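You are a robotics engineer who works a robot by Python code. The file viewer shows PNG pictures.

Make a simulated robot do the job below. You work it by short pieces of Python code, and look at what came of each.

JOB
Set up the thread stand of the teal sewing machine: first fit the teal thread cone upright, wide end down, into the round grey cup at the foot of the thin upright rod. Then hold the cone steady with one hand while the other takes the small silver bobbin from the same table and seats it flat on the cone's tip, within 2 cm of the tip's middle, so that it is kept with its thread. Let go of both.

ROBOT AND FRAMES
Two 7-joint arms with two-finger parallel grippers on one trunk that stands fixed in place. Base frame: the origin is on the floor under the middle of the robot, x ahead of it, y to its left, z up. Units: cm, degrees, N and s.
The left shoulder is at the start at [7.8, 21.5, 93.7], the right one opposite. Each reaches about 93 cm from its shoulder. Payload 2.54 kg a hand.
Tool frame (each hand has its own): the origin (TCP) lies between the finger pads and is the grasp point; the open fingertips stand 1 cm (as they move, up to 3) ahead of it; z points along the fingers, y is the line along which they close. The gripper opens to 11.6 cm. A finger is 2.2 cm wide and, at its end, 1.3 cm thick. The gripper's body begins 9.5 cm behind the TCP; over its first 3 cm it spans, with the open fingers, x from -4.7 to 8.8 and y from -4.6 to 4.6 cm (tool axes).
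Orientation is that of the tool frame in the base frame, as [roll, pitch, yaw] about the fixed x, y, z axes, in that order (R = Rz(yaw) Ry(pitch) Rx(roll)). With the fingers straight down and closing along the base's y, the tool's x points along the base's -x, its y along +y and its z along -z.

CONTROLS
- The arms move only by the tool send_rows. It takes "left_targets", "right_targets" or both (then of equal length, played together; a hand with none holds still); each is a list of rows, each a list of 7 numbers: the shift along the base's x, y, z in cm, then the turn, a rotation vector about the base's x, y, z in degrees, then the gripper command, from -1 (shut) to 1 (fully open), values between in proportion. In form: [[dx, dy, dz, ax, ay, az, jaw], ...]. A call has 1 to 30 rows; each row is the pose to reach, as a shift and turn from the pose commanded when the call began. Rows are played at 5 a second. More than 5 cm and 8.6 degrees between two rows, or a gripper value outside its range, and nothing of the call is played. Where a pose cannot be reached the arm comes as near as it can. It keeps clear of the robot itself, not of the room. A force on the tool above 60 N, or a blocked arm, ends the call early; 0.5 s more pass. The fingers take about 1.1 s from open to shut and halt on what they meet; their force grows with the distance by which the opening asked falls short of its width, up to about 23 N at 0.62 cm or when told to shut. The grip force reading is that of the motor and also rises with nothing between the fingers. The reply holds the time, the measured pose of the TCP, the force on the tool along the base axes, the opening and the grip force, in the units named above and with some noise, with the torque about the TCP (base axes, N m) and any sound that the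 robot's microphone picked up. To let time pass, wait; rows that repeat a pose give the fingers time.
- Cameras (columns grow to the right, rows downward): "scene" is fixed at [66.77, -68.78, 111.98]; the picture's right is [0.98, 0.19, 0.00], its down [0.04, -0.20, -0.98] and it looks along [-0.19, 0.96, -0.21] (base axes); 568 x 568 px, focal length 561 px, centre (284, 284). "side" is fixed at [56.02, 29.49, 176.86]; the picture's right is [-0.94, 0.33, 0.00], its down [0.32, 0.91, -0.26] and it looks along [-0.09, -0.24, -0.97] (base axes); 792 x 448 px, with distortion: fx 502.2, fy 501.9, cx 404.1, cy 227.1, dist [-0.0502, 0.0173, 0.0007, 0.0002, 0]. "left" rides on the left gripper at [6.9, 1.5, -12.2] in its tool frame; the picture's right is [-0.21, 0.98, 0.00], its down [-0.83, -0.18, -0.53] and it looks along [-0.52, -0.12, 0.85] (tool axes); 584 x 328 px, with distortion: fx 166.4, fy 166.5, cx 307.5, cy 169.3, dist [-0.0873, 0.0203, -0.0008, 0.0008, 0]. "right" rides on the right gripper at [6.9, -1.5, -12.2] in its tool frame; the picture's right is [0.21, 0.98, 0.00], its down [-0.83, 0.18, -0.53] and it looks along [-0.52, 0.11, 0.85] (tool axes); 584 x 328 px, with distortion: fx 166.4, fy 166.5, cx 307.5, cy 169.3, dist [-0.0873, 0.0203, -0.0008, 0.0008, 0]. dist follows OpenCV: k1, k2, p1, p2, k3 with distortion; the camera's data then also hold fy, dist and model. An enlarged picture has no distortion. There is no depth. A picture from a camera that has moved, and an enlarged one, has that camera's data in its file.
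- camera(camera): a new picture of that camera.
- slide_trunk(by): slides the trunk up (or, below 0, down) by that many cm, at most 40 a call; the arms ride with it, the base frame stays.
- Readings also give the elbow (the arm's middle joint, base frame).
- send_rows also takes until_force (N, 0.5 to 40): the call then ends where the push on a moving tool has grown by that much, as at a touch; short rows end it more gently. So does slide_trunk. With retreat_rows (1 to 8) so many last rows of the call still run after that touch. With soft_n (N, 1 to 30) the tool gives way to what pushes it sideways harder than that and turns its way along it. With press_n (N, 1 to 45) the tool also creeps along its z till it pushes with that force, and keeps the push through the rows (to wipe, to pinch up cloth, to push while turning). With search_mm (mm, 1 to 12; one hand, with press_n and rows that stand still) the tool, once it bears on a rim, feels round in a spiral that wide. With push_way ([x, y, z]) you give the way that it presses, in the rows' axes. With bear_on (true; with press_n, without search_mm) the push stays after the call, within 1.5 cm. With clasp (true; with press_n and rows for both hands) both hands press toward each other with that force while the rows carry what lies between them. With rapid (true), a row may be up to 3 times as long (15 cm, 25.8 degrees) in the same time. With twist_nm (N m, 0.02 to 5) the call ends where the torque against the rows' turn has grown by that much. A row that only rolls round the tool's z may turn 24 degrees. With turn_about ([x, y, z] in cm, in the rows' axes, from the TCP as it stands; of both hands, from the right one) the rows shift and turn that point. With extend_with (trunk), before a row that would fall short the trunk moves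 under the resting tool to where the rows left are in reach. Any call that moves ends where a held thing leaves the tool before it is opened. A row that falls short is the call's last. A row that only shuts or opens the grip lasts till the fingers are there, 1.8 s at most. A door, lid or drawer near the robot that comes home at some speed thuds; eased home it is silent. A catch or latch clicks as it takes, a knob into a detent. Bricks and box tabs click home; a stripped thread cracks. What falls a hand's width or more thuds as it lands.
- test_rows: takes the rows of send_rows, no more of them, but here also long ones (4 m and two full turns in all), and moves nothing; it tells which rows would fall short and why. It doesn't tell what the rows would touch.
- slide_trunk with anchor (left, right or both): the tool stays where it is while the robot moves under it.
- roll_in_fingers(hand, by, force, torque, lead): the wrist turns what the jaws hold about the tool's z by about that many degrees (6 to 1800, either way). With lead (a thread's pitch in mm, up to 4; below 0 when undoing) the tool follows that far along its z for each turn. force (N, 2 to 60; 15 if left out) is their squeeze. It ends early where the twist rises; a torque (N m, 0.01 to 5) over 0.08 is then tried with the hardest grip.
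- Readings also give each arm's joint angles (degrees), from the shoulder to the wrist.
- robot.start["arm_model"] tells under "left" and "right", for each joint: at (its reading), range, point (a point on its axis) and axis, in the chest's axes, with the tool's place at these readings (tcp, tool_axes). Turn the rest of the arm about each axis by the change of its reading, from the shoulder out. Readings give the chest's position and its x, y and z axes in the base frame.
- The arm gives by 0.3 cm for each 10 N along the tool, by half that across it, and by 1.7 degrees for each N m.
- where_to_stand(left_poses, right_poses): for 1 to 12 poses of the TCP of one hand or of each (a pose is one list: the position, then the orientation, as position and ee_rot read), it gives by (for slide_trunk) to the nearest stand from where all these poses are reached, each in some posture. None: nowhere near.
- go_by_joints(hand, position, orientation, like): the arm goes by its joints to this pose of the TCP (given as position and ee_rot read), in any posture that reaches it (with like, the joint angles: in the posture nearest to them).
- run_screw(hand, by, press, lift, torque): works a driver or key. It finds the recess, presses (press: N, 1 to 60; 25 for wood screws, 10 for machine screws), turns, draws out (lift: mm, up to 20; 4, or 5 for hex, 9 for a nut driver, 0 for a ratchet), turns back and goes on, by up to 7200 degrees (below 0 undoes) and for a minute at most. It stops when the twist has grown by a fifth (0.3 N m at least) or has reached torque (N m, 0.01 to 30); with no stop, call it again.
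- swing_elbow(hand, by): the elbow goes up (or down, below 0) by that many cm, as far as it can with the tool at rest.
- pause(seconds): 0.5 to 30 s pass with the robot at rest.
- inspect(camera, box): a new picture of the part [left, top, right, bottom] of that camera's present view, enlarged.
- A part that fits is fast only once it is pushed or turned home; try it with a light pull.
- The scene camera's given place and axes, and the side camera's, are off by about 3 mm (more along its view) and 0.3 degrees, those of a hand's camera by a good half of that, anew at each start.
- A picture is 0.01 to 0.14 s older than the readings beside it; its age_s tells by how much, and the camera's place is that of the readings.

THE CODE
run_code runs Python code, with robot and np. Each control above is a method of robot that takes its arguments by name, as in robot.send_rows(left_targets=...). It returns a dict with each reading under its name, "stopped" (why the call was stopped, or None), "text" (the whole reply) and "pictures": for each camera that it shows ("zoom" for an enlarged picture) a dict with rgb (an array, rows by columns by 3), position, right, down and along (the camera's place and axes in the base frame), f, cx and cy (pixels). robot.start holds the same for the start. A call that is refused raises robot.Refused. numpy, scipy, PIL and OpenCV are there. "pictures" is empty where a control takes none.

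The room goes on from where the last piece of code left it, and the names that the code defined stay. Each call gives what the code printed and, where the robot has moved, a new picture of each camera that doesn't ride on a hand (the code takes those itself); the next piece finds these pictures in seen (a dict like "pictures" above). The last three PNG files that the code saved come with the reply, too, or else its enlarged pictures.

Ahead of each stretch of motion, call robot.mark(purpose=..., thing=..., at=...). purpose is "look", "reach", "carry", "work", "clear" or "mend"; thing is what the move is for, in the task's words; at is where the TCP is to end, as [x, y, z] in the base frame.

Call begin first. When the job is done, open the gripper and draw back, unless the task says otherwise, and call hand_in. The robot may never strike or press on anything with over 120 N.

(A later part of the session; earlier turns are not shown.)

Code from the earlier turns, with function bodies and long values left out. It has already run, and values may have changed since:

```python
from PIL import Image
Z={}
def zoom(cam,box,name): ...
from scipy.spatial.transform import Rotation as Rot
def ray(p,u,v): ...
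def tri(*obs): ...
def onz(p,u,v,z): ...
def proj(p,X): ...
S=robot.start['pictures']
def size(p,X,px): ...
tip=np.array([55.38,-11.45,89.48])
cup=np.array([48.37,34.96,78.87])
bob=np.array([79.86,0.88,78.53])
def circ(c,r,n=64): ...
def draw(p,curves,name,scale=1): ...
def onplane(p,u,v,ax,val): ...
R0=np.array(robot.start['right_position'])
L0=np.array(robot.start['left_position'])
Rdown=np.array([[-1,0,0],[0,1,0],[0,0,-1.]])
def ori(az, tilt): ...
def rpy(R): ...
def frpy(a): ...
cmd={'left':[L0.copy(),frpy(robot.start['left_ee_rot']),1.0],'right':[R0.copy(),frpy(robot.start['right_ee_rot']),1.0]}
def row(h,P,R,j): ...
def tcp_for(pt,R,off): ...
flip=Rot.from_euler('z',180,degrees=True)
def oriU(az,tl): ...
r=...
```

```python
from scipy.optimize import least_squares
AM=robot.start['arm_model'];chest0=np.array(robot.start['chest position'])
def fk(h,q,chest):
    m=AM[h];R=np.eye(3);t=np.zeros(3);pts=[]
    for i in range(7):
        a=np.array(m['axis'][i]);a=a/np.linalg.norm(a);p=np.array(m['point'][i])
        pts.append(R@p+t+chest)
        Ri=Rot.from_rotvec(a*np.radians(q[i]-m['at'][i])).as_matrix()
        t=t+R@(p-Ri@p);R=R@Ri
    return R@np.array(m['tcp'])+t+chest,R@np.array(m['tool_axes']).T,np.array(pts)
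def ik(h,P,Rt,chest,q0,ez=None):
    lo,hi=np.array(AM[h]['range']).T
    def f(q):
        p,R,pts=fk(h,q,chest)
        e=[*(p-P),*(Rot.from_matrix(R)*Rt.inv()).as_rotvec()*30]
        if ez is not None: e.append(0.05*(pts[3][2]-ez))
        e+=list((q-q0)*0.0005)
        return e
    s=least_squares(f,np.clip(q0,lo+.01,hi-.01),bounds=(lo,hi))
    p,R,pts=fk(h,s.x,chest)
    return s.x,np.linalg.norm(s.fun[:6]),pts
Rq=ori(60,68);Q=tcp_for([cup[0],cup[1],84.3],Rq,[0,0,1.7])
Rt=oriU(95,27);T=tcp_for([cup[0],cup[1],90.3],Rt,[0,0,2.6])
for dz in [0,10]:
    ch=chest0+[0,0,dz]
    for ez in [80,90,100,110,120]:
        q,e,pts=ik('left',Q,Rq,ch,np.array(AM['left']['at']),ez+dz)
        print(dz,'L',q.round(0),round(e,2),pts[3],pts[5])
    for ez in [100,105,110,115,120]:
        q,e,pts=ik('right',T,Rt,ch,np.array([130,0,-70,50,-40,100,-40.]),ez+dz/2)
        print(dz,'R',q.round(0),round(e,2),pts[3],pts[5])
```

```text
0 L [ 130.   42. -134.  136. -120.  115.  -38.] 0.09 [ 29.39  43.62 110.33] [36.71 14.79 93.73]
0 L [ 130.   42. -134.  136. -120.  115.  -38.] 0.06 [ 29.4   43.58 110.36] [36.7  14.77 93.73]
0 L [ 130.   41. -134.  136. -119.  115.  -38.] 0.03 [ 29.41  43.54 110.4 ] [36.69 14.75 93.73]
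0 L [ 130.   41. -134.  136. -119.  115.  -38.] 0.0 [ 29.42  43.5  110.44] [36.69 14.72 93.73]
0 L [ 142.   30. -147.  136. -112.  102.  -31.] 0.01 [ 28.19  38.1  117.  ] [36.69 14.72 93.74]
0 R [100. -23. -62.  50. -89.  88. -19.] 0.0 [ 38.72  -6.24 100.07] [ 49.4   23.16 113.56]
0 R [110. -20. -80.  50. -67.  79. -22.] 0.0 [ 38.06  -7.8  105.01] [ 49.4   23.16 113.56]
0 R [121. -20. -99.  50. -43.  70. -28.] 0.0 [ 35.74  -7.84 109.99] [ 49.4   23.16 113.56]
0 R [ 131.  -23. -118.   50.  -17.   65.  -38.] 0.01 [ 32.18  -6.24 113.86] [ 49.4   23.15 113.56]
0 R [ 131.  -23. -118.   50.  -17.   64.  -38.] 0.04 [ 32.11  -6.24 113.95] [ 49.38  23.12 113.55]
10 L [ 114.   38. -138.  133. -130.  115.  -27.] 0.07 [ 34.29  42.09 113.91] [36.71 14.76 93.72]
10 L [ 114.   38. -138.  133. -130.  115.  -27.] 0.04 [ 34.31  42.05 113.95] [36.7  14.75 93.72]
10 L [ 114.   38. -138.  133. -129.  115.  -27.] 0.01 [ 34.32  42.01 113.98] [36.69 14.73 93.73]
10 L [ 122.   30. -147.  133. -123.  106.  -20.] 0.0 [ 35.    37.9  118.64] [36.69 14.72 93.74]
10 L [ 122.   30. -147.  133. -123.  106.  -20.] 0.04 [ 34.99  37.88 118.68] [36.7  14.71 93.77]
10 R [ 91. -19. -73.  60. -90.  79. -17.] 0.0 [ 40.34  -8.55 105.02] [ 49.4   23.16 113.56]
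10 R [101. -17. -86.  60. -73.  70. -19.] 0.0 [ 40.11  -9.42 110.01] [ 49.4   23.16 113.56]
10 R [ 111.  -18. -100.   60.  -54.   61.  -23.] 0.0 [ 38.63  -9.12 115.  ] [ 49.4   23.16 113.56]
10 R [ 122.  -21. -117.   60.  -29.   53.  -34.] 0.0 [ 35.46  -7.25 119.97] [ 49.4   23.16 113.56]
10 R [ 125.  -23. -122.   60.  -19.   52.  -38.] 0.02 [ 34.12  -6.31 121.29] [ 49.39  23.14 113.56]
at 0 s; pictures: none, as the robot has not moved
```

```python
from scipy.interpolate import CubicSpline
from scipy.special import comb
last=dict(robot.start)
def sync(r):
    global last
    last=r
    for h in ['left','right']:
        if h+'_position' in r:
            cmd[h][0]=np.array(r[h+'_position'],float);cmd[h][1]=frpy(r[h+'_ee_rot'])
def bez(C,s):
    C=np.array(C,float);n=len(C)-1
    return sum(comb(n,i)*(1-s)**(n-i)*s**i*C[i] for i in range(n+1))
def sample(fn,vmax=4.0,wmax=7.5,ramp=3,ramp_end=None,nmin=2):
    # fn(s)->(P,R,jaw); even pace with soft start and end
    ss=np.linspace(0,1,401);ps=[fn(s) for s in ss]
    d=[0]+[max(np.linalg.norm(b[0]-a[0])/vmax,np.degrees((b[1]*a[1].inv()).magnitude())/wmax,1e-9) for a,b in zip(ps,ps[1:])]
    d=np.cumsum(d);re=ramp_end or ramp
    n=nmin
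    while True:
        k=np.arange(n);v=np.minimum(1,np.minimum((k+1)/(ramp+1),(n-k-0.4)/(re+1)))
        if v.sum()>=d[-1]:break
        n+=1
    u=np.cumsum(v)/v.sum()*d[-1]
    return [fn(float(np.interp(x,d,ss))) for x in u]
def rows_of(h,poses): return [row(h,*p) for p in poses]
def jaw(w): return 2*w/11.6-1
def sm(x): x=min(1,max(0,x));return x*x*(3-2*x)
TL=68;AZ0=-36;AZ1=60;GZ=84.0
Rp=ori(AZ0,TL);G=tcp_for([tip[0],tip[1],GZ],Rp,[0,0,1.6]);zh=Rp.apply([0,0,1])
def f1(s):
    a=min(1,s/0.72);a=1-(1-a)**1.3
    return bez([L0,L0+[3,-8,-9],G-14*zh,G],s),ori(AZ0*a,TL*a),1+(jaw(9.6)-1)*sm(s/0.6)
P1=sample(f1,ramp=3,ramp_end=6)
q=np.array(AM['left']['at'])
for P,R,j in P1:
    q,e,pts=ik('left',P,R,chest0,q)
    print(P,'wrist',pts[5],'elbow',pts[3],'cam',P+R.apply([8.8,1.5,-13]),q.round(0),round(e,2))
print(len(P1),robot.test_rows(left_targets=rows_of('left',P1))['text'])
```

```text
[ 44.56  18.32 107.6 ] wrist [ 43.92  18.33 131.09] elbow [ 25.35  42.43 115.78] cam [ 35.43  19.95 120.35] [ 142.   40.  -99.   89.  -50.  114. -126.] 0.0
[ 44.77  17.69 106.91] wrist [ 42.85  17.76 130.33] elbow [ 25.14  42.83 115.56] cam [ 35.01  19.61 119.15] [ 142.   41.  -98.   92.  -52.  111. -126.] 0.0
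[ 45.03  16.68 105.86] wrist [ 41.24  17.   129.04] elbow [ 24.85  43.44 115.17] cam [ 34.41  19.11 117.26] [ 142.   42.  -97.   97.  -55.  106. -127.] 0.0
[ 45.32  15.25 104.43] wrist [ 39.09  16.14 127.07] elbow [ 24.5   44.27 114.57] cam [ 33.7   18.44 114.59] [ 142.   44.  -96.  103.  -59.  100. -126.] 0.0
[ 45.55  13.7  102.97] wrist [ 37.01  15.43 124.79] elbow [ 24.24  45.06 113.88] cam [ 33.12  17.76 111.78] [ 141.   46.  -95.  110.  -63.   94. -126.] 0.0
[ 45.73  12.04 101.47] wrist [ 35.07  14.85 122.22] elbow [ 24.09  45.78 113.13] cam [ 32.71  17.03 108.83] [ 140.   47.  -95.  116.  -68.   88. -124.] 0.0
[45.89 10.26 99.94] wrist [ 33.33  14.35 119.38] elbow [ 24.11  46.37 112.34] cam [ 32.49  16.21 105.75] [ 139.   49.  -94.  122.  -74.   81. -122.] 0.0
[46.04  8.35 98.36] wrist [ 31.85  13.9  116.26] elbow [ 24.36  46.79 111.53] cam [ 32.5   15.27 102.56] [ 137.   50.  -95.  128.  -81.   75. -119.] 0.0
[46.22  6.32 96.73] wrist [ 30.69  13.44 112.87] elbow [ 24.99  46.95 110.68] cam [32.77 14.15 99.27] [ 135.   50.  -95.  134.  -91.   69. -114.] 0.0
[46.47  4.11 95.03] wrist [ 29.93  12.89 109.23] elbow [ 26.21  46.75 109.66] cam [33.33 12.79 95.88] [ 131.   49.  -97.  138. -103.   64. -108.] 0.0
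[46.87  1.69 93.22] wrist [ 29.64  12.15 105.3 ] elbow [ 28.27  46.06 108.14] cam [34.25 11.11 92.36] [ 126.   48.  -98.  142. -118.   61. -101.] 0.0
[47.57 -1.11 91.18] wrist [ 29.99  10.97 101.04] elbow [ 31.23  44.68 105.68] cam [35.65  8.9  88.65] [ 117.   45.  -99.  143. -136.   60.  -94.] 0.0
[48.63 -3.87 89.23] wrist [30.99  8.94 98.03] elbow [ 34.12  42.36 103.79] cam [37.09  6.37 85.94] [ 111.   40. -101.  141. -148.   61.  -90.] 0.0
[49.88 -6.1  87.67] wrist [32.24  6.7  96.47] elbow [ 36.18  39.91 102.93] cam [38.34  4.13 84.39] [ 108.   35. -102.  138. -151.   62.  -88.] 0.0
[51.18 -7.83 86.49] wrist [33.54  4.98 95.28] elbow [ 37.51  38.1  102.15] cam [39.64  2.41 83.2 ] [ 106.   32. -102.  134. -154.   62.  -88.] 0.0
[52.37 -9.08 85.63] wrist [34.74  3.73 94.43] elbow [ 38.34  36.84 101.54] cam [40.83  1.16 82.34] [ 105.   29. -103.  131. -155.   61.  -88.] 0.0
[53.32 -9.91 85.06] wrist [35.69  2.89 93.85] elbow [ 38.85  36.02 101.12] cam [41.78  0.32 81.77] [ 104.   28. -103.  129. -156.   60.  -88.] 0.0
[ 53.94 -10.4   84.72] wrist [36.31  2.4  93.52] elbow [ 39.12  35.54 100.87] cam [42.4  -0.17 81.43] [ 103.   27. -103.  127. -156.   60.  -88.] 0.0
[ 54.18 -10.58  84.6 ] wrist [36.55  2.23 93.4 ] elbow [ 39.22  35.37 100.78] cam [42.64 -0.34 81.31] [ 103.   27. -103.  127. -157.   60.  -88.] 0.0
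19 every row is in reach
at 0 s; pictures: scene, side
```

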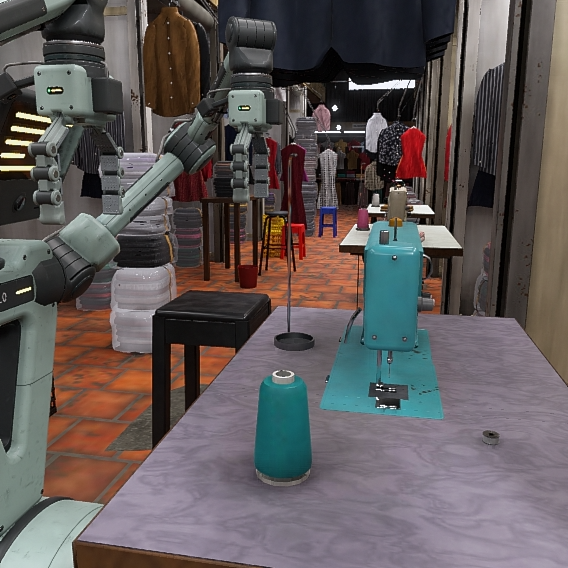

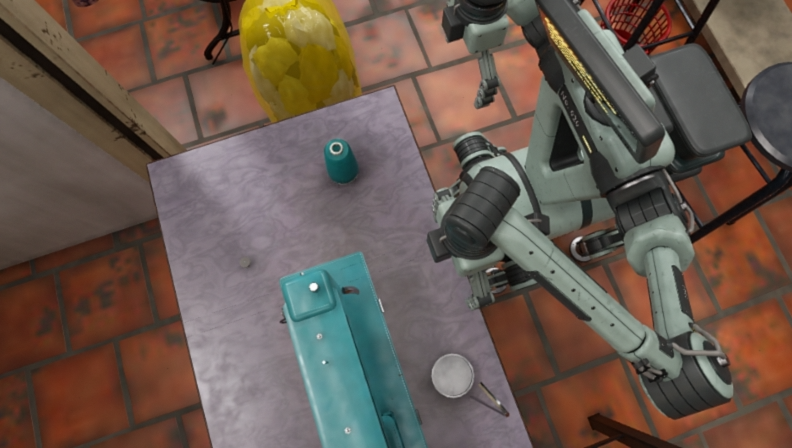

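```python
AZ0=-30
Rp=ori(AZ0,TL);G=tcp_for([tip[0],tip[1],GZ],Rp,[0,0,1.5]);zh=Rp.apply([0,0,1])
def f1(s):
    a=min(1,s/0.75);a=1-(1-a)**1.3
    return bez([L0,L0+[6,-11,-9],G-13*zh,G],s),ori(AZ0*a,TL*a),1+(jaw(10.0)-1)*sm(s/0.6)
P1=sample(f1,vmax=3.5,wmax=7,ramp=3,ramp_end=6)
# fingertip clearance to the cone along the way
mn=9
for s in np.linspace(0.5,1,100):
    P,R,j=f1(s)
    for sy in (-1,1):
        for zz in (2,0,-2,-4):
            X=P+R.apply([1.1,sy*5.0,zz])
            if X[2]<90: mn=min(mn,np.linalg.norm(X[:2]-tip[:2])-3.0)
t=robot.test_rows(left_targets=rows_of('left',P1))['text']
print(len(P1),'min clearance',mn,t)
def handpic(h,name,sc=2):
    p=robot.camera(camera=h)['pictures'][h];Z[name]=p
    Image.fromarray(p['rgb']).resize((584*sc,328*sc),Image.LANCZOS).save(name+'.png');return p
if mn>1.0 and t.startswith('every'):
    robot.mark(purpose='reach',thing='teal thread cone',at=[*map(float,G)])
    r=robot.send_rows(left_targets=rows_of('left',P1));sync(r);print(r['text']);print(G,rpy(Rp))
    handpic('left','l1')
```

```text
19 min clearance 2.000265472160952 every row is in reach
clock: 4.2
left_position: [54.23, -10.75, 84.66]
left_ee_rot: [180.0, 68.1, 150.0]
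left_contact_force: [0.1, 0.2, -0.4]
left_ft_torque: [0.0, 0.0, -0.04]
left_grip_width: 9.95
left_gripper_force: 0.1
left_joint angles: [114.3, 19.1, -112.5, 126.3, -155.1, 63.9, -72.7]
left_elbow: [38.84, 31.31, 107.17]
right_position: [31.86, -9.66, 107.08]
right_ee_rot: [180.0, 0.1, -179.9]
right_contact_force: [0.1, -0.1, 0.4]
right_ft_torque: [0.01, -0.02, -0.02]
right_grip_width: 11.59
right_gripper_force: 0.1
right_joint angles: [133.4, 34.3, -73.1, 104.0, -40.2, 115.1, -92.6]
right_elbow: [28.97, -39.65, 114.64]
left joints allow a turn about the tool's z of: [150.0, -290.0]
trunk travel left (down, up): [-17.4, 11.5]
chest position: [4.8, -0.05, 93.87]
chest axes: [[1.0, 0.0, -0.0001], [0.0, 1.0, 0.0], [0.0001, 0.0, 1.0]]
[ 54.18 -10.75  84.56] [-180.   68.  150.]
at 4 s; pictures: scene, side, l1.png
```

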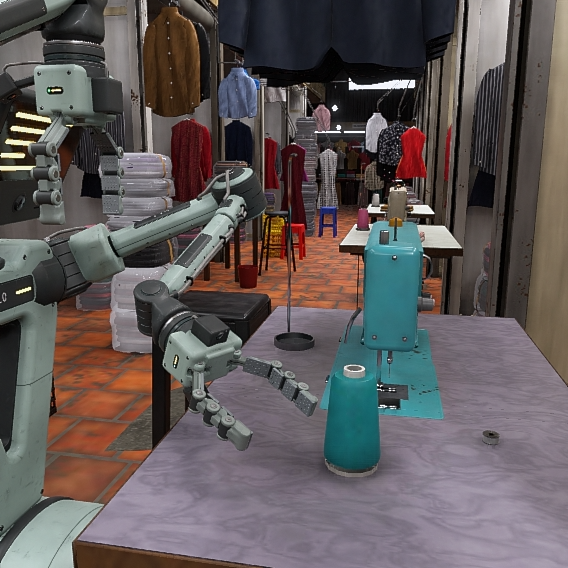

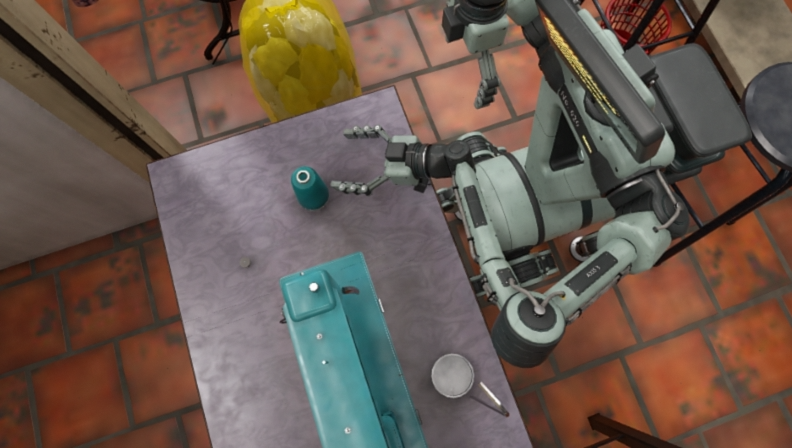

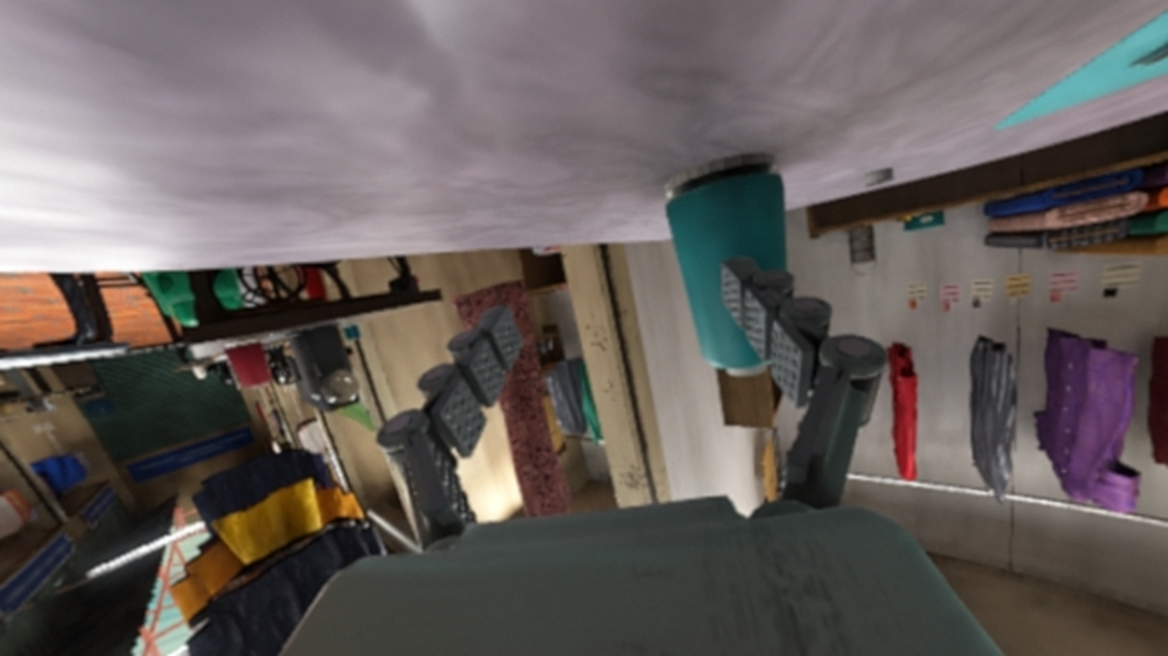

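```python
zoom('scene',[290,355,420,485],'sc_cone2')
zoom('side',[270,148,350,228],'sd_cone2')
zoom('left',[290,60,440,210],'l_cone2')
```

```text
sc_cone2 (568, 568, 3) {'position': array([ 66.77, -68.78, 111.98]), 'right': array([0.98, 0.19, 0.  ]), 'down': array([ 0.04, -0.2 , -0.98]), 'along': array([-0.19,  0.96, -0.21]), 'f': 2452.8, 'cx': -26.2, 'cy': -310.2, 'age_s': 0.117}
sd_cone2 (447, 792, 3) {'position': array([ 56.02,  29.49, 176.86]), 'right': array([-0.94,  0.33,  0.  ]), 'down': array([ 0.32,  0.91, -0.26]), 'along': array([-0.09, -0.24, -0.97]), 'f': 2787.7, 'cx': 920.3, 'cy': 441.8, 'age_s': 0.057}
l_cone2 (327, 584, 3) {'position': array([42.84, -2.55, 82.69]), 'right': array([0.56, 0.81, 0.2 ]), 'down': array([-0.25, -0.06,  0.97]), 'along': array([ 0.79, -0.59,  0.17]), 'f': 338.3, 'cx': 165.1, 'cy': 239.4, 'age_s': 0.035}
at 4 s; pictures: sc_cone2.png, sd_cone2.png, l_cone2.png
```

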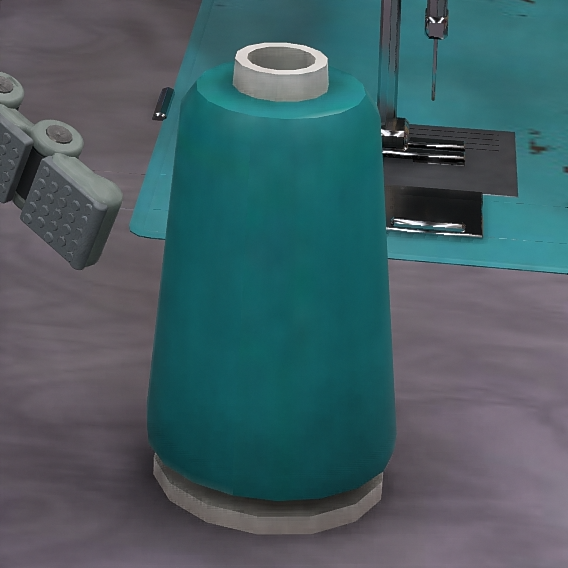

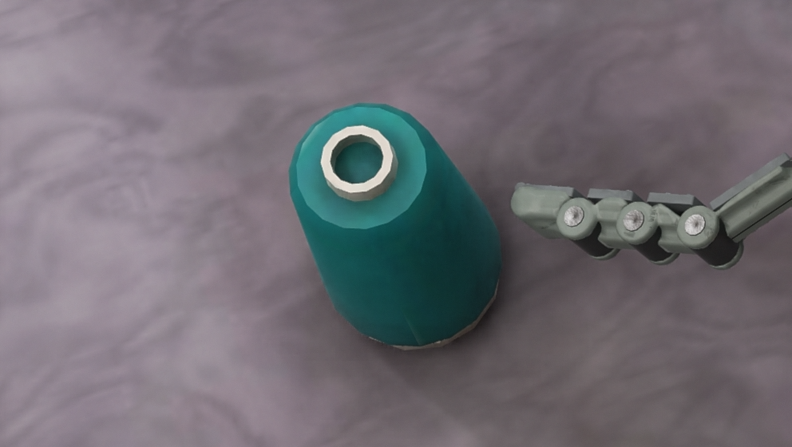

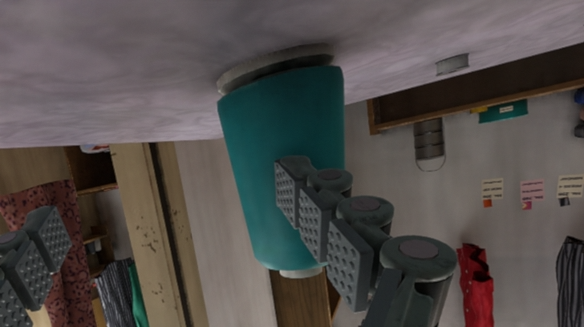

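```python
tip2,res=tri((Z['sc_cone2'],281.5,58.5),(Z['sd_cone2'],356.5,159))
print(tip2,res,tip2-tip)
print('hand cam check',proj(Z['l_cone2'],tip2),proj(Z['l_cone2'],[tip2[0],tip2[1],77.6]))
Pn,Rn,_=cmd['left']
# finger tip position in tool frame (inner face y=+5)
def on_tool_plane(p,u,v,P,R,ax,val):
    o,d=ray(p,u,v);o=R.inv().apply(o-P);d=R.inv().apply(d);return o+d*(val-o[ax])/d[ax]
for uv in [(108,209),(76,266),(46,161),(20,219)]: print(on_tool_plane(Z['sc_cone2'],*uv,Pn,Rn,1,4.98))
AZ0b=-24
Rp2=ori(AZ0b,TL);G2=tcp_for([tip2[0],tip2[1],GZ],Rp2,[0,0,1.5])
fw=np.array([np.cos(np.radians(AZ0b)),np.sin(np.radians(AZ0b)),0]);lf=np.array([-fw[1],fw[0],0])
print(G2,(G2-Pn)@fw,(G2-Pn)@lf)
def f2(s):
    return bez([Pn,Pn+lf*3.0,G2-5.5*fw,G2],s),ori(AZ0+(AZ0b-AZ0)*sm(s/0.7),TL),jaw(10.0)
P2=sample(f2,vmax=2.0,wmax=7,ramp=2,ramp_end=3)
mn=9
for s in np.linspace(0,1,100):
    P,R,j=f2(s)
    for sy in (-1,1):
        for zz in (2,0,-2,-4):
          for xx in (-1.1,1.1):
            X=P+R.apply([xx,sy*5.0,zz]);mn=min(mn,np.linalg.norm(X[:2]-tip2[:2])-3.0)
print(len(P2),mn,robot.test_rows(left_targets=rows_of('left',P2))['text'])
```

```text
[62.92 -8.1  89.44] [0.1, 0.1] [ 7.54  3.35 -0.04]
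hand cam check [300.24 269.26] [271.63  60.93]
[-0.68  4.98  1.87]
[1.57 4.98 1.61]
[-0.59  4.98 -0.43]
[ 1.59  4.98 -0.55]
[61.65 -7.53 84.56] 5.4747182105222825 5.956941437846061
8 1.1209593176175998 every row is in reach
at 4 s; pictures: scene, side
```

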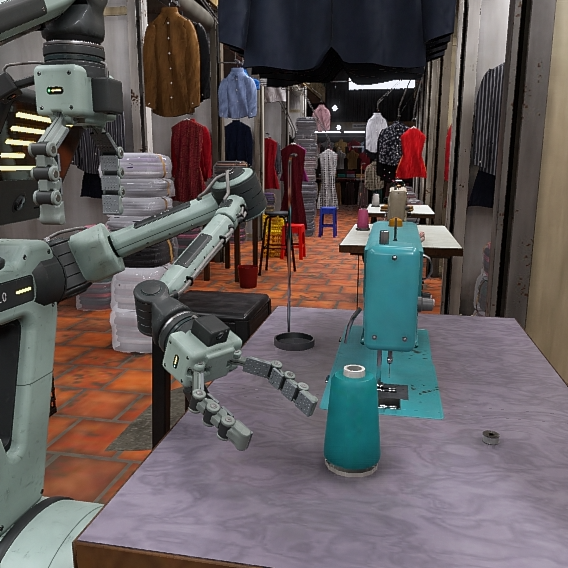

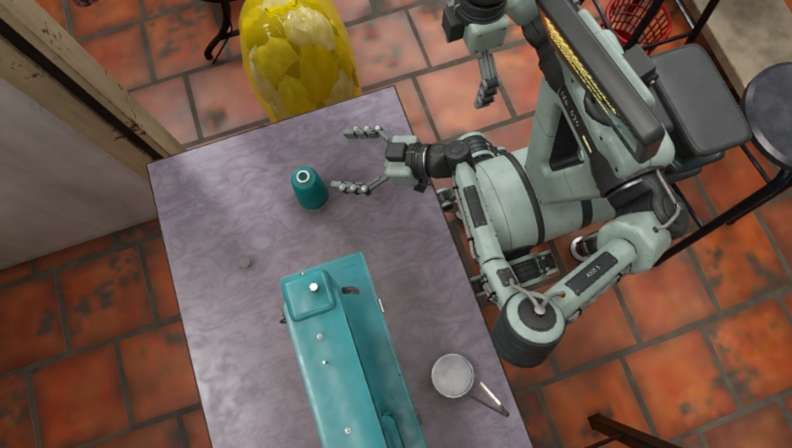

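```python
def f2(s):
    return bez([Pn,Pn+lf*4.0-0.3*fw,G2-6.0*fw,G2],s),ori(AZ0+(AZ0b-AZ0)*sm(s/0.7),TL),jaw(10.0)
P2=sample(f2,vmax=2.0,wmax=7,ramp=2,ramp_end=3)
robot.mark(purpose='reach',thing='teal thread cone',at=[*map(float,G2)])
r=robot.send_rows(left_targets=rows_of('left',P2));sync(r);print(r['text']);print(G2,rpy(Rp2))
handpic('left','l2')
zoom('side',[270,138,370,238],'sd_cone3')
```

```text
clock: 6.1
left_position: [61.64, -7.44, 84.58]
left_ee_rot: [179.5, 67.9, 155.4]
left_contact_force: [0.7, -1.2, 0.0]
left_ft_torque: [0.01, 0.02, -0.02]
left_grip_width: 9.95
left_gripper_force: 0.1
left_joint angles: [113.6, 21.7, -115.0, 117.1, -153.9, 58.3, -75.7]
left_elbow: [38.67, 32.68, 106.52]
right_position: [31.86, -9.67, 107.08]
right_ee_rot: [180.0, 0.1, -179.9]
right_contact_force: [-0.2, -0.3, 0.0]
right_ft_torque: [0.0, -0.01, 0.0]
right_grip_width: 11.59
right_gripper_force: 0.0
right_joint angles: [133.4, 34.4, -73.2, 104.1, -40.2, 115.1, -92.6]
right_elbow: [28.85, -39.6, 114.88]
left joints allow a turn about the tool's z of: [140.0, -290.0]
trunk travel left (down, up): [-17.4, 11.5]
chest position: [4.83, 0.07, 93.69]
chest axes: [[1.0, 0.0, 0.0], [0.0, 1.0, 0.0], [0.0, 0.0, 1.0]]
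[61.65 -7.53 84.56] [180.  68. 156.]
sd_cone3 (447, 792, 3) {'position': array([ 56.02,  29.49, 176.86]), 'right': array([-0.94,  0.33,  0.  ]), 'down': array([ 0.32,  0.91, -0.26]), 'along': array([-0.09, -0.24, -0.97]), 'f': 2230.6, 'cx': 771.2, 'cy': 398.4, 'age_s': 0.099}
at 6 s; pictures: scene, side, l2.png, sd_cone3.png
```

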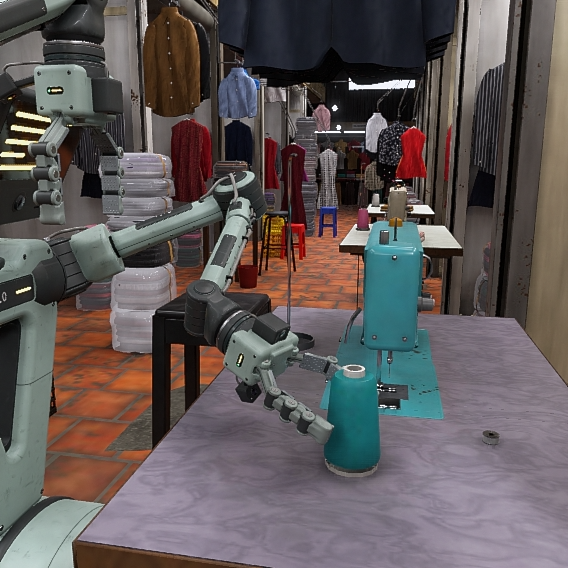

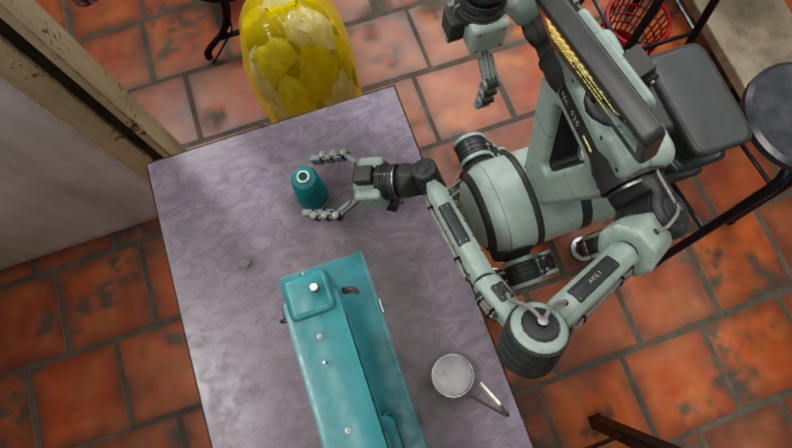

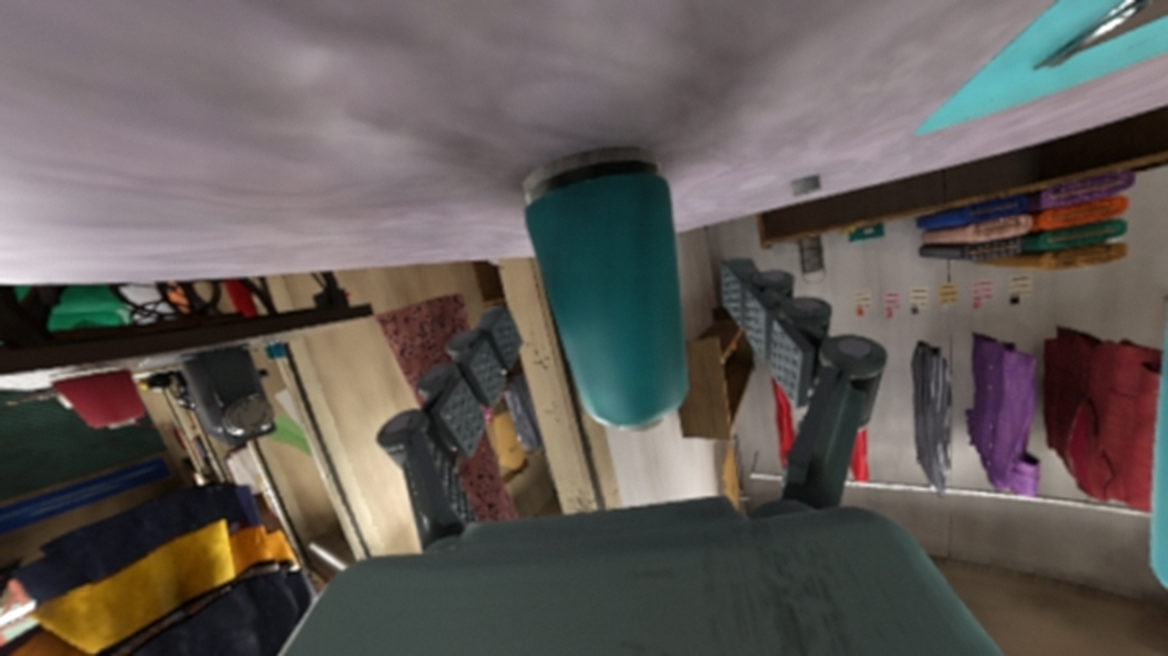

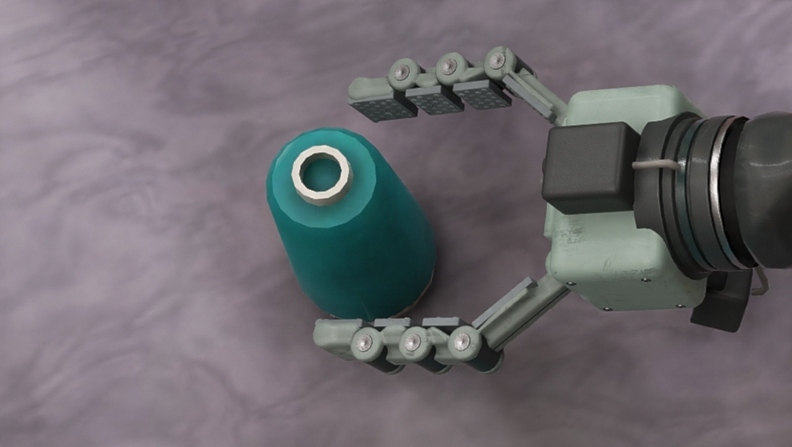

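```python
Pn,Rn,_=cmd['left']
print(proj(Z['sd_cone3'],tip2),proj(Z['sd_cone3'],[tip2[0],tip2[1],84]),[proj(Z['sd_cone3'],Pn+Rn.apply([0,s*4.98,0.65])) for s in (-1,1)])
robot.mark(purpose='reach',thing='teal thread cone',at=[*map(float,Pn)])
r=robot.send_rows(left_targets=[[0,0,0,0,0,0,-1]]);sync(r);print(r['text'])
handpic('left','l3')
zoom('side',[270,138,370,238],'sd_cone4')
zoom('scene',[290,355,420,485],'sc_cone4')
```

```text
[317.99 172.83] [342.21 216.88] [array([374.5 , 112.29]), array([344.18, 325.59])]
clock: 7.6
left_position: [61.62, -7.44, 84.58]
left_ee_rot: [179.6, 67.9, 155.6]
left_contact_force: [-1.3, 0.6, -0.7]
left_mean force: [-0.23, 0.05, 0.23]
left_ft_torque: [-0.03, 0.03, -0.01]
left_grip_width: 5.89
left_gripper_force: 22.6
left_joint angles: [113.6, 21.7, -115.0, 117.1, -153.9, 58.3, -75.7]
left_elbow: [38.67, 32.68, 106.52]
right_position: [31.86, -9.67, 107.08]
right_ee_rot: [180.0, 0.1, -179.9]
right_contact_force: [0.1, -0.8, 0.4]
right_mean force: [0.15, -0.05, 0.15]
right_ft_torque: [0.01, 0.0, 0.03]
right_grip_width: 11.59
right_gripper_force: 0.0
right_joint angles: [133.4, 34.4, -73.1, 104.1, -40.2, 115.1, -92.6]
right_elbow: [28.85, -39.6, 114.88]
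left joints allow a turn about the tool's z of: [140.0, -290.0]
trunk travel left (down, up): [-17.4, 11.5]
chest position: [4.83, 0.07, 93.69]
chest axes: [[1.0, 0.0, 0.0], [0.0, 1.0, 0.0], [0.0, 0.0, 1.0]]
sd_cone4 (447, 792, 3) {'position': array([ 56.02,  29.49, 176.86]), 'right': array([-0.94,  0.33,  0.  ]), 'down': array([ 0.32,  0.91, -0.26]), 'along': array([-0.09, -0.24, -0.97]), 'f': 2230.6, 'cx': 771.2, 'cy': 398.4, 'age_s': 0.064}
sc_cone4 (568, 568, 3) {'position': array([ 66.77, -68.78, 111.98]), 'right': array([0.98, 0.19, 0.  ]), 'down': array([ 0.04, -0.2 , -0.98]), 'along': array([-0.19,  0.96, -0.21]), 'f': 2452.8, 'cx': -26.2, 'cy': -310.2, 'age_s': 0.058}
at 8 s; pictures: scene, side, l3.png, sd_cone4.png, sc_cone4.png
```

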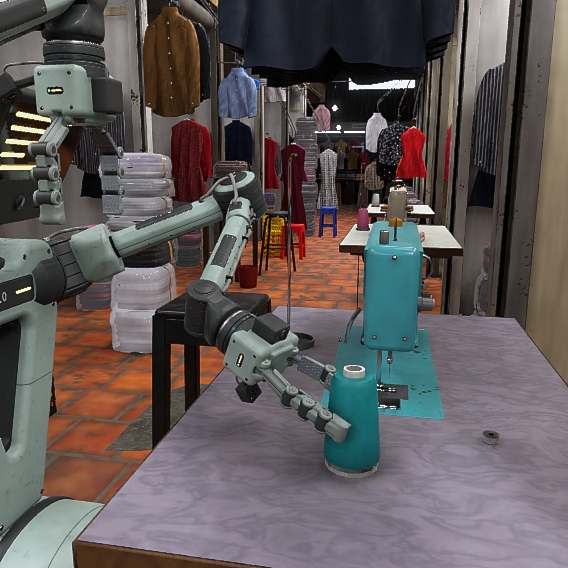

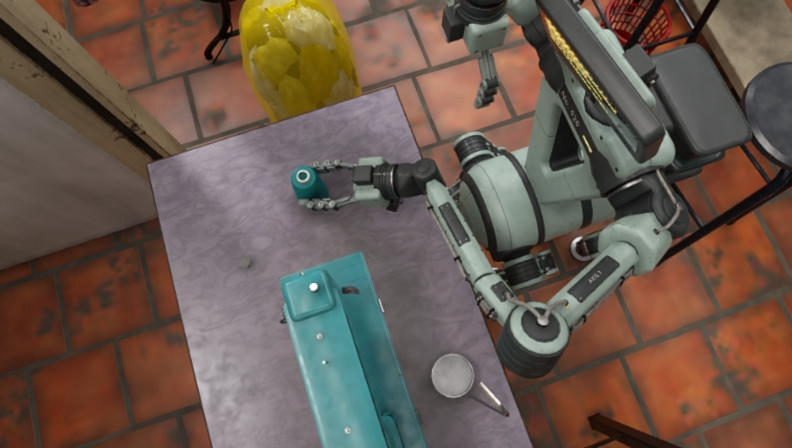

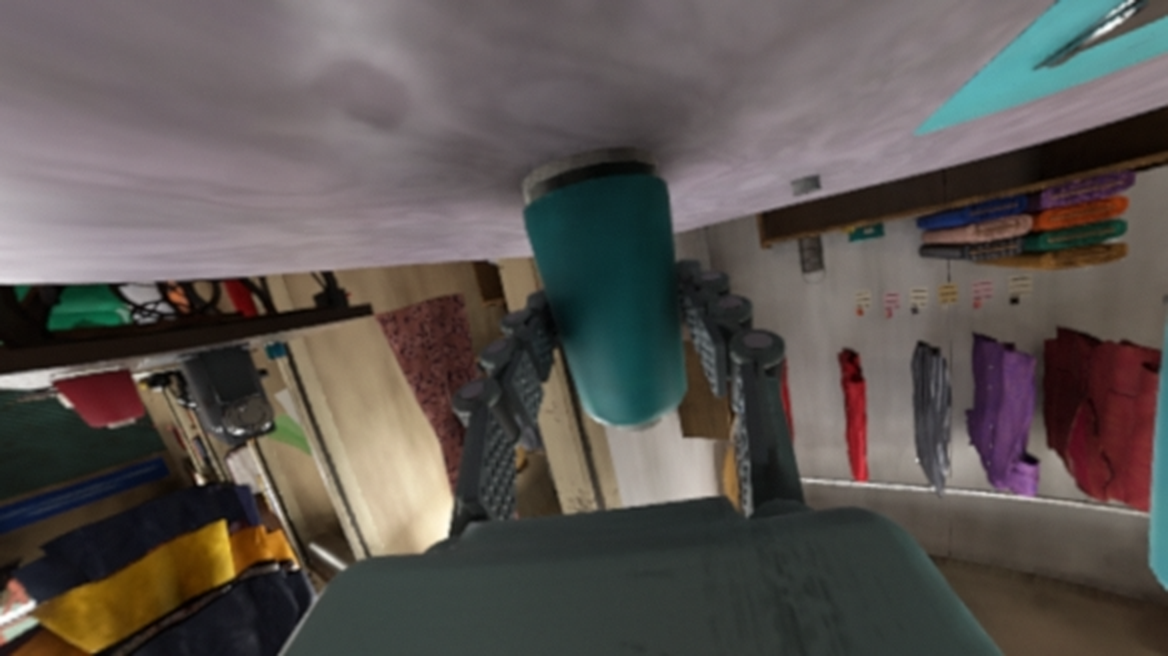

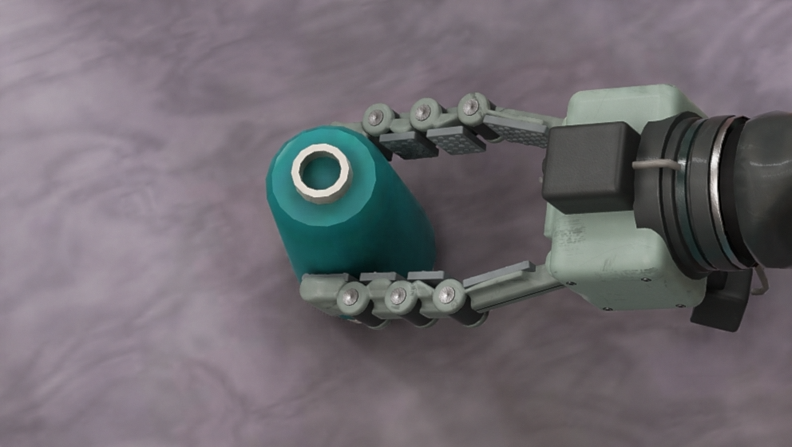

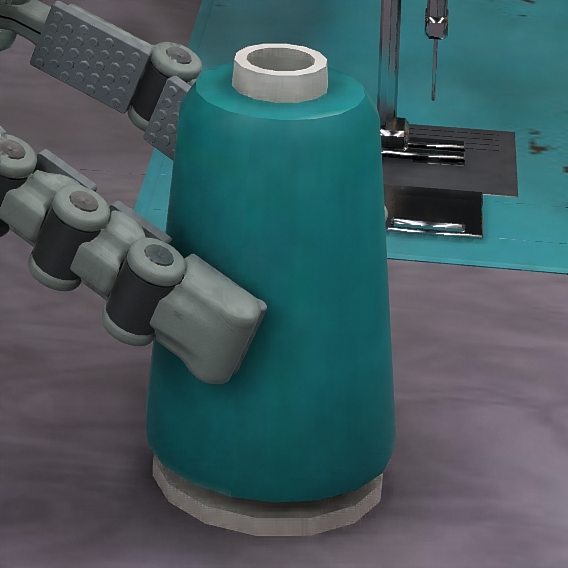

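```python
Pg,Rg,_=cmd['left']
tip3,res=tri((Z['sc_cone4'],280.3,59.8),(Z['sd_cone4'],320.5,170.5));print(tip3,res)
tip_t=Rg.inv().apply(tip3-Pg);print('tip in tool',tip_t)
zg=Rg.apply([0,0,1]);azg=np.degrees(np.arctan2(zg[1],zg[0]));print(azg)
endtip=np.array([cup[0],cup[1],tip3[2]+2.6])
def f3(s):
    C=bez([tip3,tip3+[0,0,4.5],[56,5,tip3[2]+5.5],[49.5,17,tip3[2]+4.5],endtip],s)
    u=np.clip((C[1]-tip3[1])/(endtip[1]-tip3[1]),0,1)
    a=1-(1-u)**1.7
    R=Rot.from_euler('z',(AZ1-azg)*a,degrees=True)*Rg
    return C-R.apply(tip_t),R,-1
P3=sample(f3,vmax=3.0,wmax=6.5,ramp=3,ramp_end=6)
q=np.array(last['left_joint angles']);ch=np.array(last['chest position'])
for P,R,j in P3:
    q,e,pts=ik('left',P,R,ch,q)
    print('tip',P+R.apply(tip_t),'rf',P+R.apply([0,-5.2,0]),'wrist',pts[5],'elbow',pts[3],q.round(0),round(e,2))
print(len(P3),robot.test_rows(left_targets=rows_of('left',P3))['text'])
```

```text
[62.89 -8.17 89.43] [0.1, 0.1]
tip in tool [-5.04 -0.13 -0.47]
-23.96828217154375
tip [62.83 -8.04 90.13] rf [ 59.47 -12.09  85.27] wrist [41.58  1.37 94.12] elbow [ 38.33  32.81 106.82] [ 115.   22. -114.  117. -152.   59.  -76.] 0.0
tip [62.4  -7.22 91.22] rf [ 59.23 -11.42  86.36] wrist [40.74  1.19 95.2 ] elbow [ 37.96  32.75 107.69] [ 116.   22. -114.  118. -150.   62.  -76.] 0.0
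tip [61.64 -5.77 92.09] rf [ 58.83 -10.21  87.23] wrist [39.37  0.84 96.08] elbow [ 37.63  32.48 108.58] [ 118.   21. -113.  120. -147.   68.  -74.] 0.0
tip [60.62 -3.77 92.78] rf [58.3  -8.49 87.92] wrist [37.75  0.38 96.77] elbow [ 37.35  31.99 109.46] [ 119.   20. -112.  122. -143.   75.  -71.] 0.0
tip [59.57 -1.7  93.23] rf [57.78 -6.64 88.37] wrist [36.39 -0.06 97.22] elbow [ 37.16  31.44 110.15] [ 121.   19. -111.  124. -139.   82.  -68.] 0.0
tip [58.51  0.46 93.55] rf [57.27 -4.65 88.69] wrist [35.29 -0.43 97.53] elbow [ 37.02  30.94 110.68] [ 121.   19. -111.  125. -136.   89.  -65.] 0.0
tip [57.44  2.72 93.75] rf [56.76 -2.5  88.89] wrist [34.45 -0.69 97.74] elbow [ 36.92  30.56 111.05] [ 122.   18. -110.  126. -132.   95.  -61.] 0.0
tip [56.35  5.09 93.88] rf [56.24 -0.16 89.02] wrist [33.87 -0.8  97.87] elbow [ 36.85  30.37 111.27] [ 122.   18. -110.  127. -128.  101.  -58.] 0.0
tip [55.25  7.61 93.93] rf [55.72  2.37 89.07] wrist [33.55 -0.69 97.92] elbow [ 36.78  30.44 111.35] [ 123.   18. -110.  127. -125.  106.  -55.] 0.0
tip [54.15 10.3  93.92] rf [55.18  5.14 89.06] wrist [33.47 -0.31 97.91] elbow [ 36.7   30.84 111.29] [ 123.   18. -110.  128. -121.  111.  -51.] 0.0
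tip [53.07 13.13 93.84] rf [54.65  8.11 88.98] wrist [33.64  0.39 97.82] elbow [ 36.55  31.62 111.1 ] [ 122.   20. -110.  128. -118.  115.  -48.] 0.0
tip [52.09 15.98 93.7 ] rf [54.14 11.14 88.84] wrist [33.99  1.41 97.69] elbow [ 35.59  32.12 112.32] [ 125.   21. -114.  129. -114.  115.  -44.] 0.0
tip [51.2  18.85 93.52] rf [53.68 14.21 88.66] wrist [34.46  2.74 97.51] elbow [ 34.62  32.95 113.23] [ 128.   22. -117.  130. -111.  115.  -40.] 0.0
tip [50.43 21.72 93.3 ] rf [53.26 17.29 88.44] wrist [34.99  4.35 97.29] elbow [ 33.7   34.16 113.72] [ 129.   24. -120.  131. -109.  115.  -38.] 0.0
tip [49.77 24.6  93.06] rf [52.89 20.37 88.2 ] wrist [35.53  6.24 97.04] elbow [ 32.76  35.73 113.86] [ 131.   27. -123.  132. -108.  115.  -37.] 0.0
tip [49.25 27.32 92.8 ] rf [52.59 23.25 87.94] wrist [35.99  8.23 96.79] elbow [ 31.79  37.49 113.72] [ 132.   30. -126.  133. -108.  115.  -37.] 0.0
tip [48.9  29.62 92.58] rf [52.38 25.68 87.72] wrist [36.32 10.08 96.57] elbow [ 30.87  39.2  113.37] [ 133.   33. -128.  134. -110.  115.  -37.] 0.0
tip [48.67 31.51 92.39] rf [52.23 27.65 87.53] wrist [36.52 11.7  96.37] elbow [ 29.96  40.68 113.03] [ 134.   36. -130.  134. -112.  115.  -38.] 0.0
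tip [48.52 32.99 92.23] rf [52.13 29.17 87.37] wrist [36.62 13.03 96.22] elbow [ 29.14  41.87 112.74] [ 134.   38. -132.  135. -113.  114.  -39.] 0.0
tip [48.43 34.06 92.12] rf [52.07 30.26 87.26] wrist [36.65 14.03 96.11] elbow [ 28.48  42.75 112.5 ] [ 135.   40. -133.  135. -115.  114.  -40.] 0.0
tip [48.39 34.71 92.05] rf [52.03 30.92 87.19] wrist [36.64 14.67 96.04] elbow [ 28.04  43.31 112.34] [ 136.   41. -134.  136. -116.  114.  -41.] 0.0
tip [48.37 34.96 92.03] rf [52.01 31.16 87.17] wrist [36.62 14.91 96.01] elbow [ 27.86  43.52 112.28] [ 136.   41. -135.  136. -116.  114.  -41.] 0.0
22 every row is in reach
at 8 s; pictures: scene, side
```

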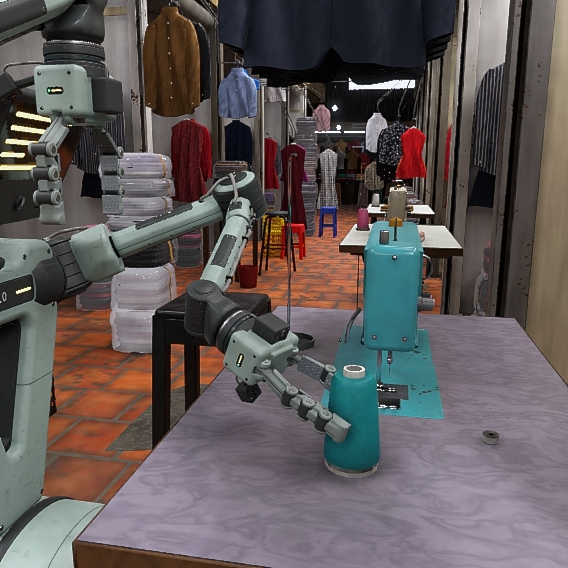

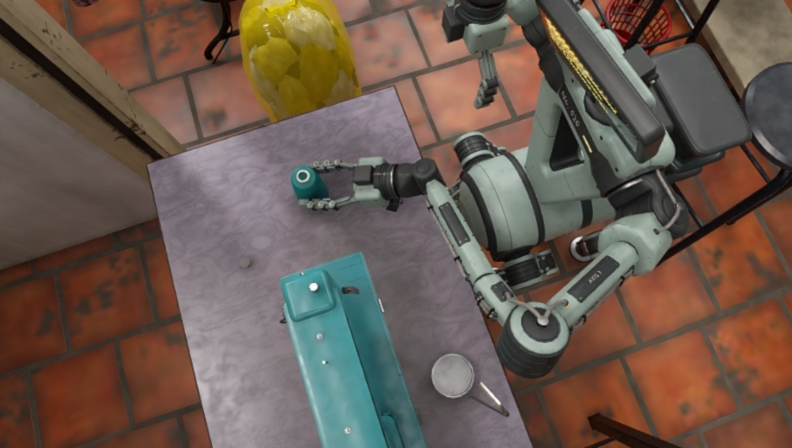

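```python
def f3(s):
    C=bez([tip3,tip3+[0,0,4.0],[56,5,tip3[2]+4.2],[49.5,17,tip3[2]+4.0],endtip],s)
    u=np.clip((C[1]-tip3[1])/(endtip[1]-tip3[1]),0,1)
    a=1-(1-u)**1.35
    R=Rot.from_euler('z',(AZ1-azg)*a,degrees=True)*Rg
    return C-R.apply(tip_t),R,-1
P3=sample(f3,vmax=3.0,wmax=6.5,ramp=3,ramp_end=6)
W=np.array([P-R.apply([0,0,23.5]) for P,R,j in P3])
print(np.linalg.norm(W-[31.9,-3.2,106],axis=1).min(),np.linalg.norm(W-[7.8,21.5,93.7],axis=1).min())
t=robot.test_rows(left_targets=rows_of('left',P3))['text'];print(len(P3),t)
if t.startswith('every'):
    robot.mark(purpose='carry',thing='teal thread cone',at=[*map(float,P3[-1][0]-[0,0,2.4])])
    r=robot.send_rows(left_targets=rows_of('left',P3));sync(r);print(r['text']);print(P3[-1][0],rpy(P3[-1][1]))
    handpic('left','l4')
    zoom('side',[415,338,495,418],'sd_cup5')
    zoom('scene',[245,260,345,360],'sc_cup5')
```

```text
10.204617257569032 29.658657628844242
21 every row is in reach
clock: 12.1
left_position: [47.42, 33.65, 87.17]
left_ee_rot: [-179.4, 67.9, -119.7]
left_contact_force: [-0.1, -0.1, -1.5]
left_ft_torque: [-0.02, 0.04, 0.02]
left_grip_width: 5.89
left_gripper_force: 22.4
left_joint angles: [142.4, 35.3, -142.4, 136.1, -112.3, 106.0, -36.8]
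left_elbow: [26.95, 40.62, 116.2]
right_position: [31.86, -9.65, 107.08]
right_ee_rot: [180.0, 0.1, -179.9]
right_contact_force: [0.4, 0.4, 0.4]
right_ft_torque: [-0.02, -0.03, 0.03]
right_grip_width: 11.59
right_gripper_force: 0.2
right_joint angles: [133.4, 34.3, -73.1, 104.0, -40.2, 115.1, -92.6]
right_elbow: [28.85, -39.6, 114.88]
left joints allow a turn about the tool's z of: [130.0, -210.0]
trunk travel left (down, up): [-17.4, 11.5]
chest position: [4.8, -0.02, 93.79]
chest axes: [[1.0, 0.0, 0.0], [0.0, 1.0, -0.0002], [0.0, 0.0002, 1.0]]
[47.51 33.77 87.18] [ 179.6    67.9  -120.43]
sd_cup5 (447, 792, 3) {'position': array([ 56.02,  29.49, 176.86]), 'right': array([-0.94,  0.33,  0.  ]), 'down': array([ 0.32,  0.91, -0.26]), 'along': array([-0.09, -0.24, -0.97]), 'f': 2761.5, 'cx': 114.0, 'cy': -611.5, 'age_s': 0.094}
sc_cup5 (568, 568, 3) {'position': array([ 66.77, -68.78, 111.98]), 'right': array([0.98, 0.19, 0.  ]), 'down': array([ 0.04, -0.2 , -0.98]), 'along': array([-0.19,  0.96, -0.21]), 'f': 3188.6, 'cx': 221.5, 'cy': 136.3, 'age_s': 0.088}
at 12 s; pictures: scene, side, l4.png, sd_cup5.png, sc_cup5.png
```

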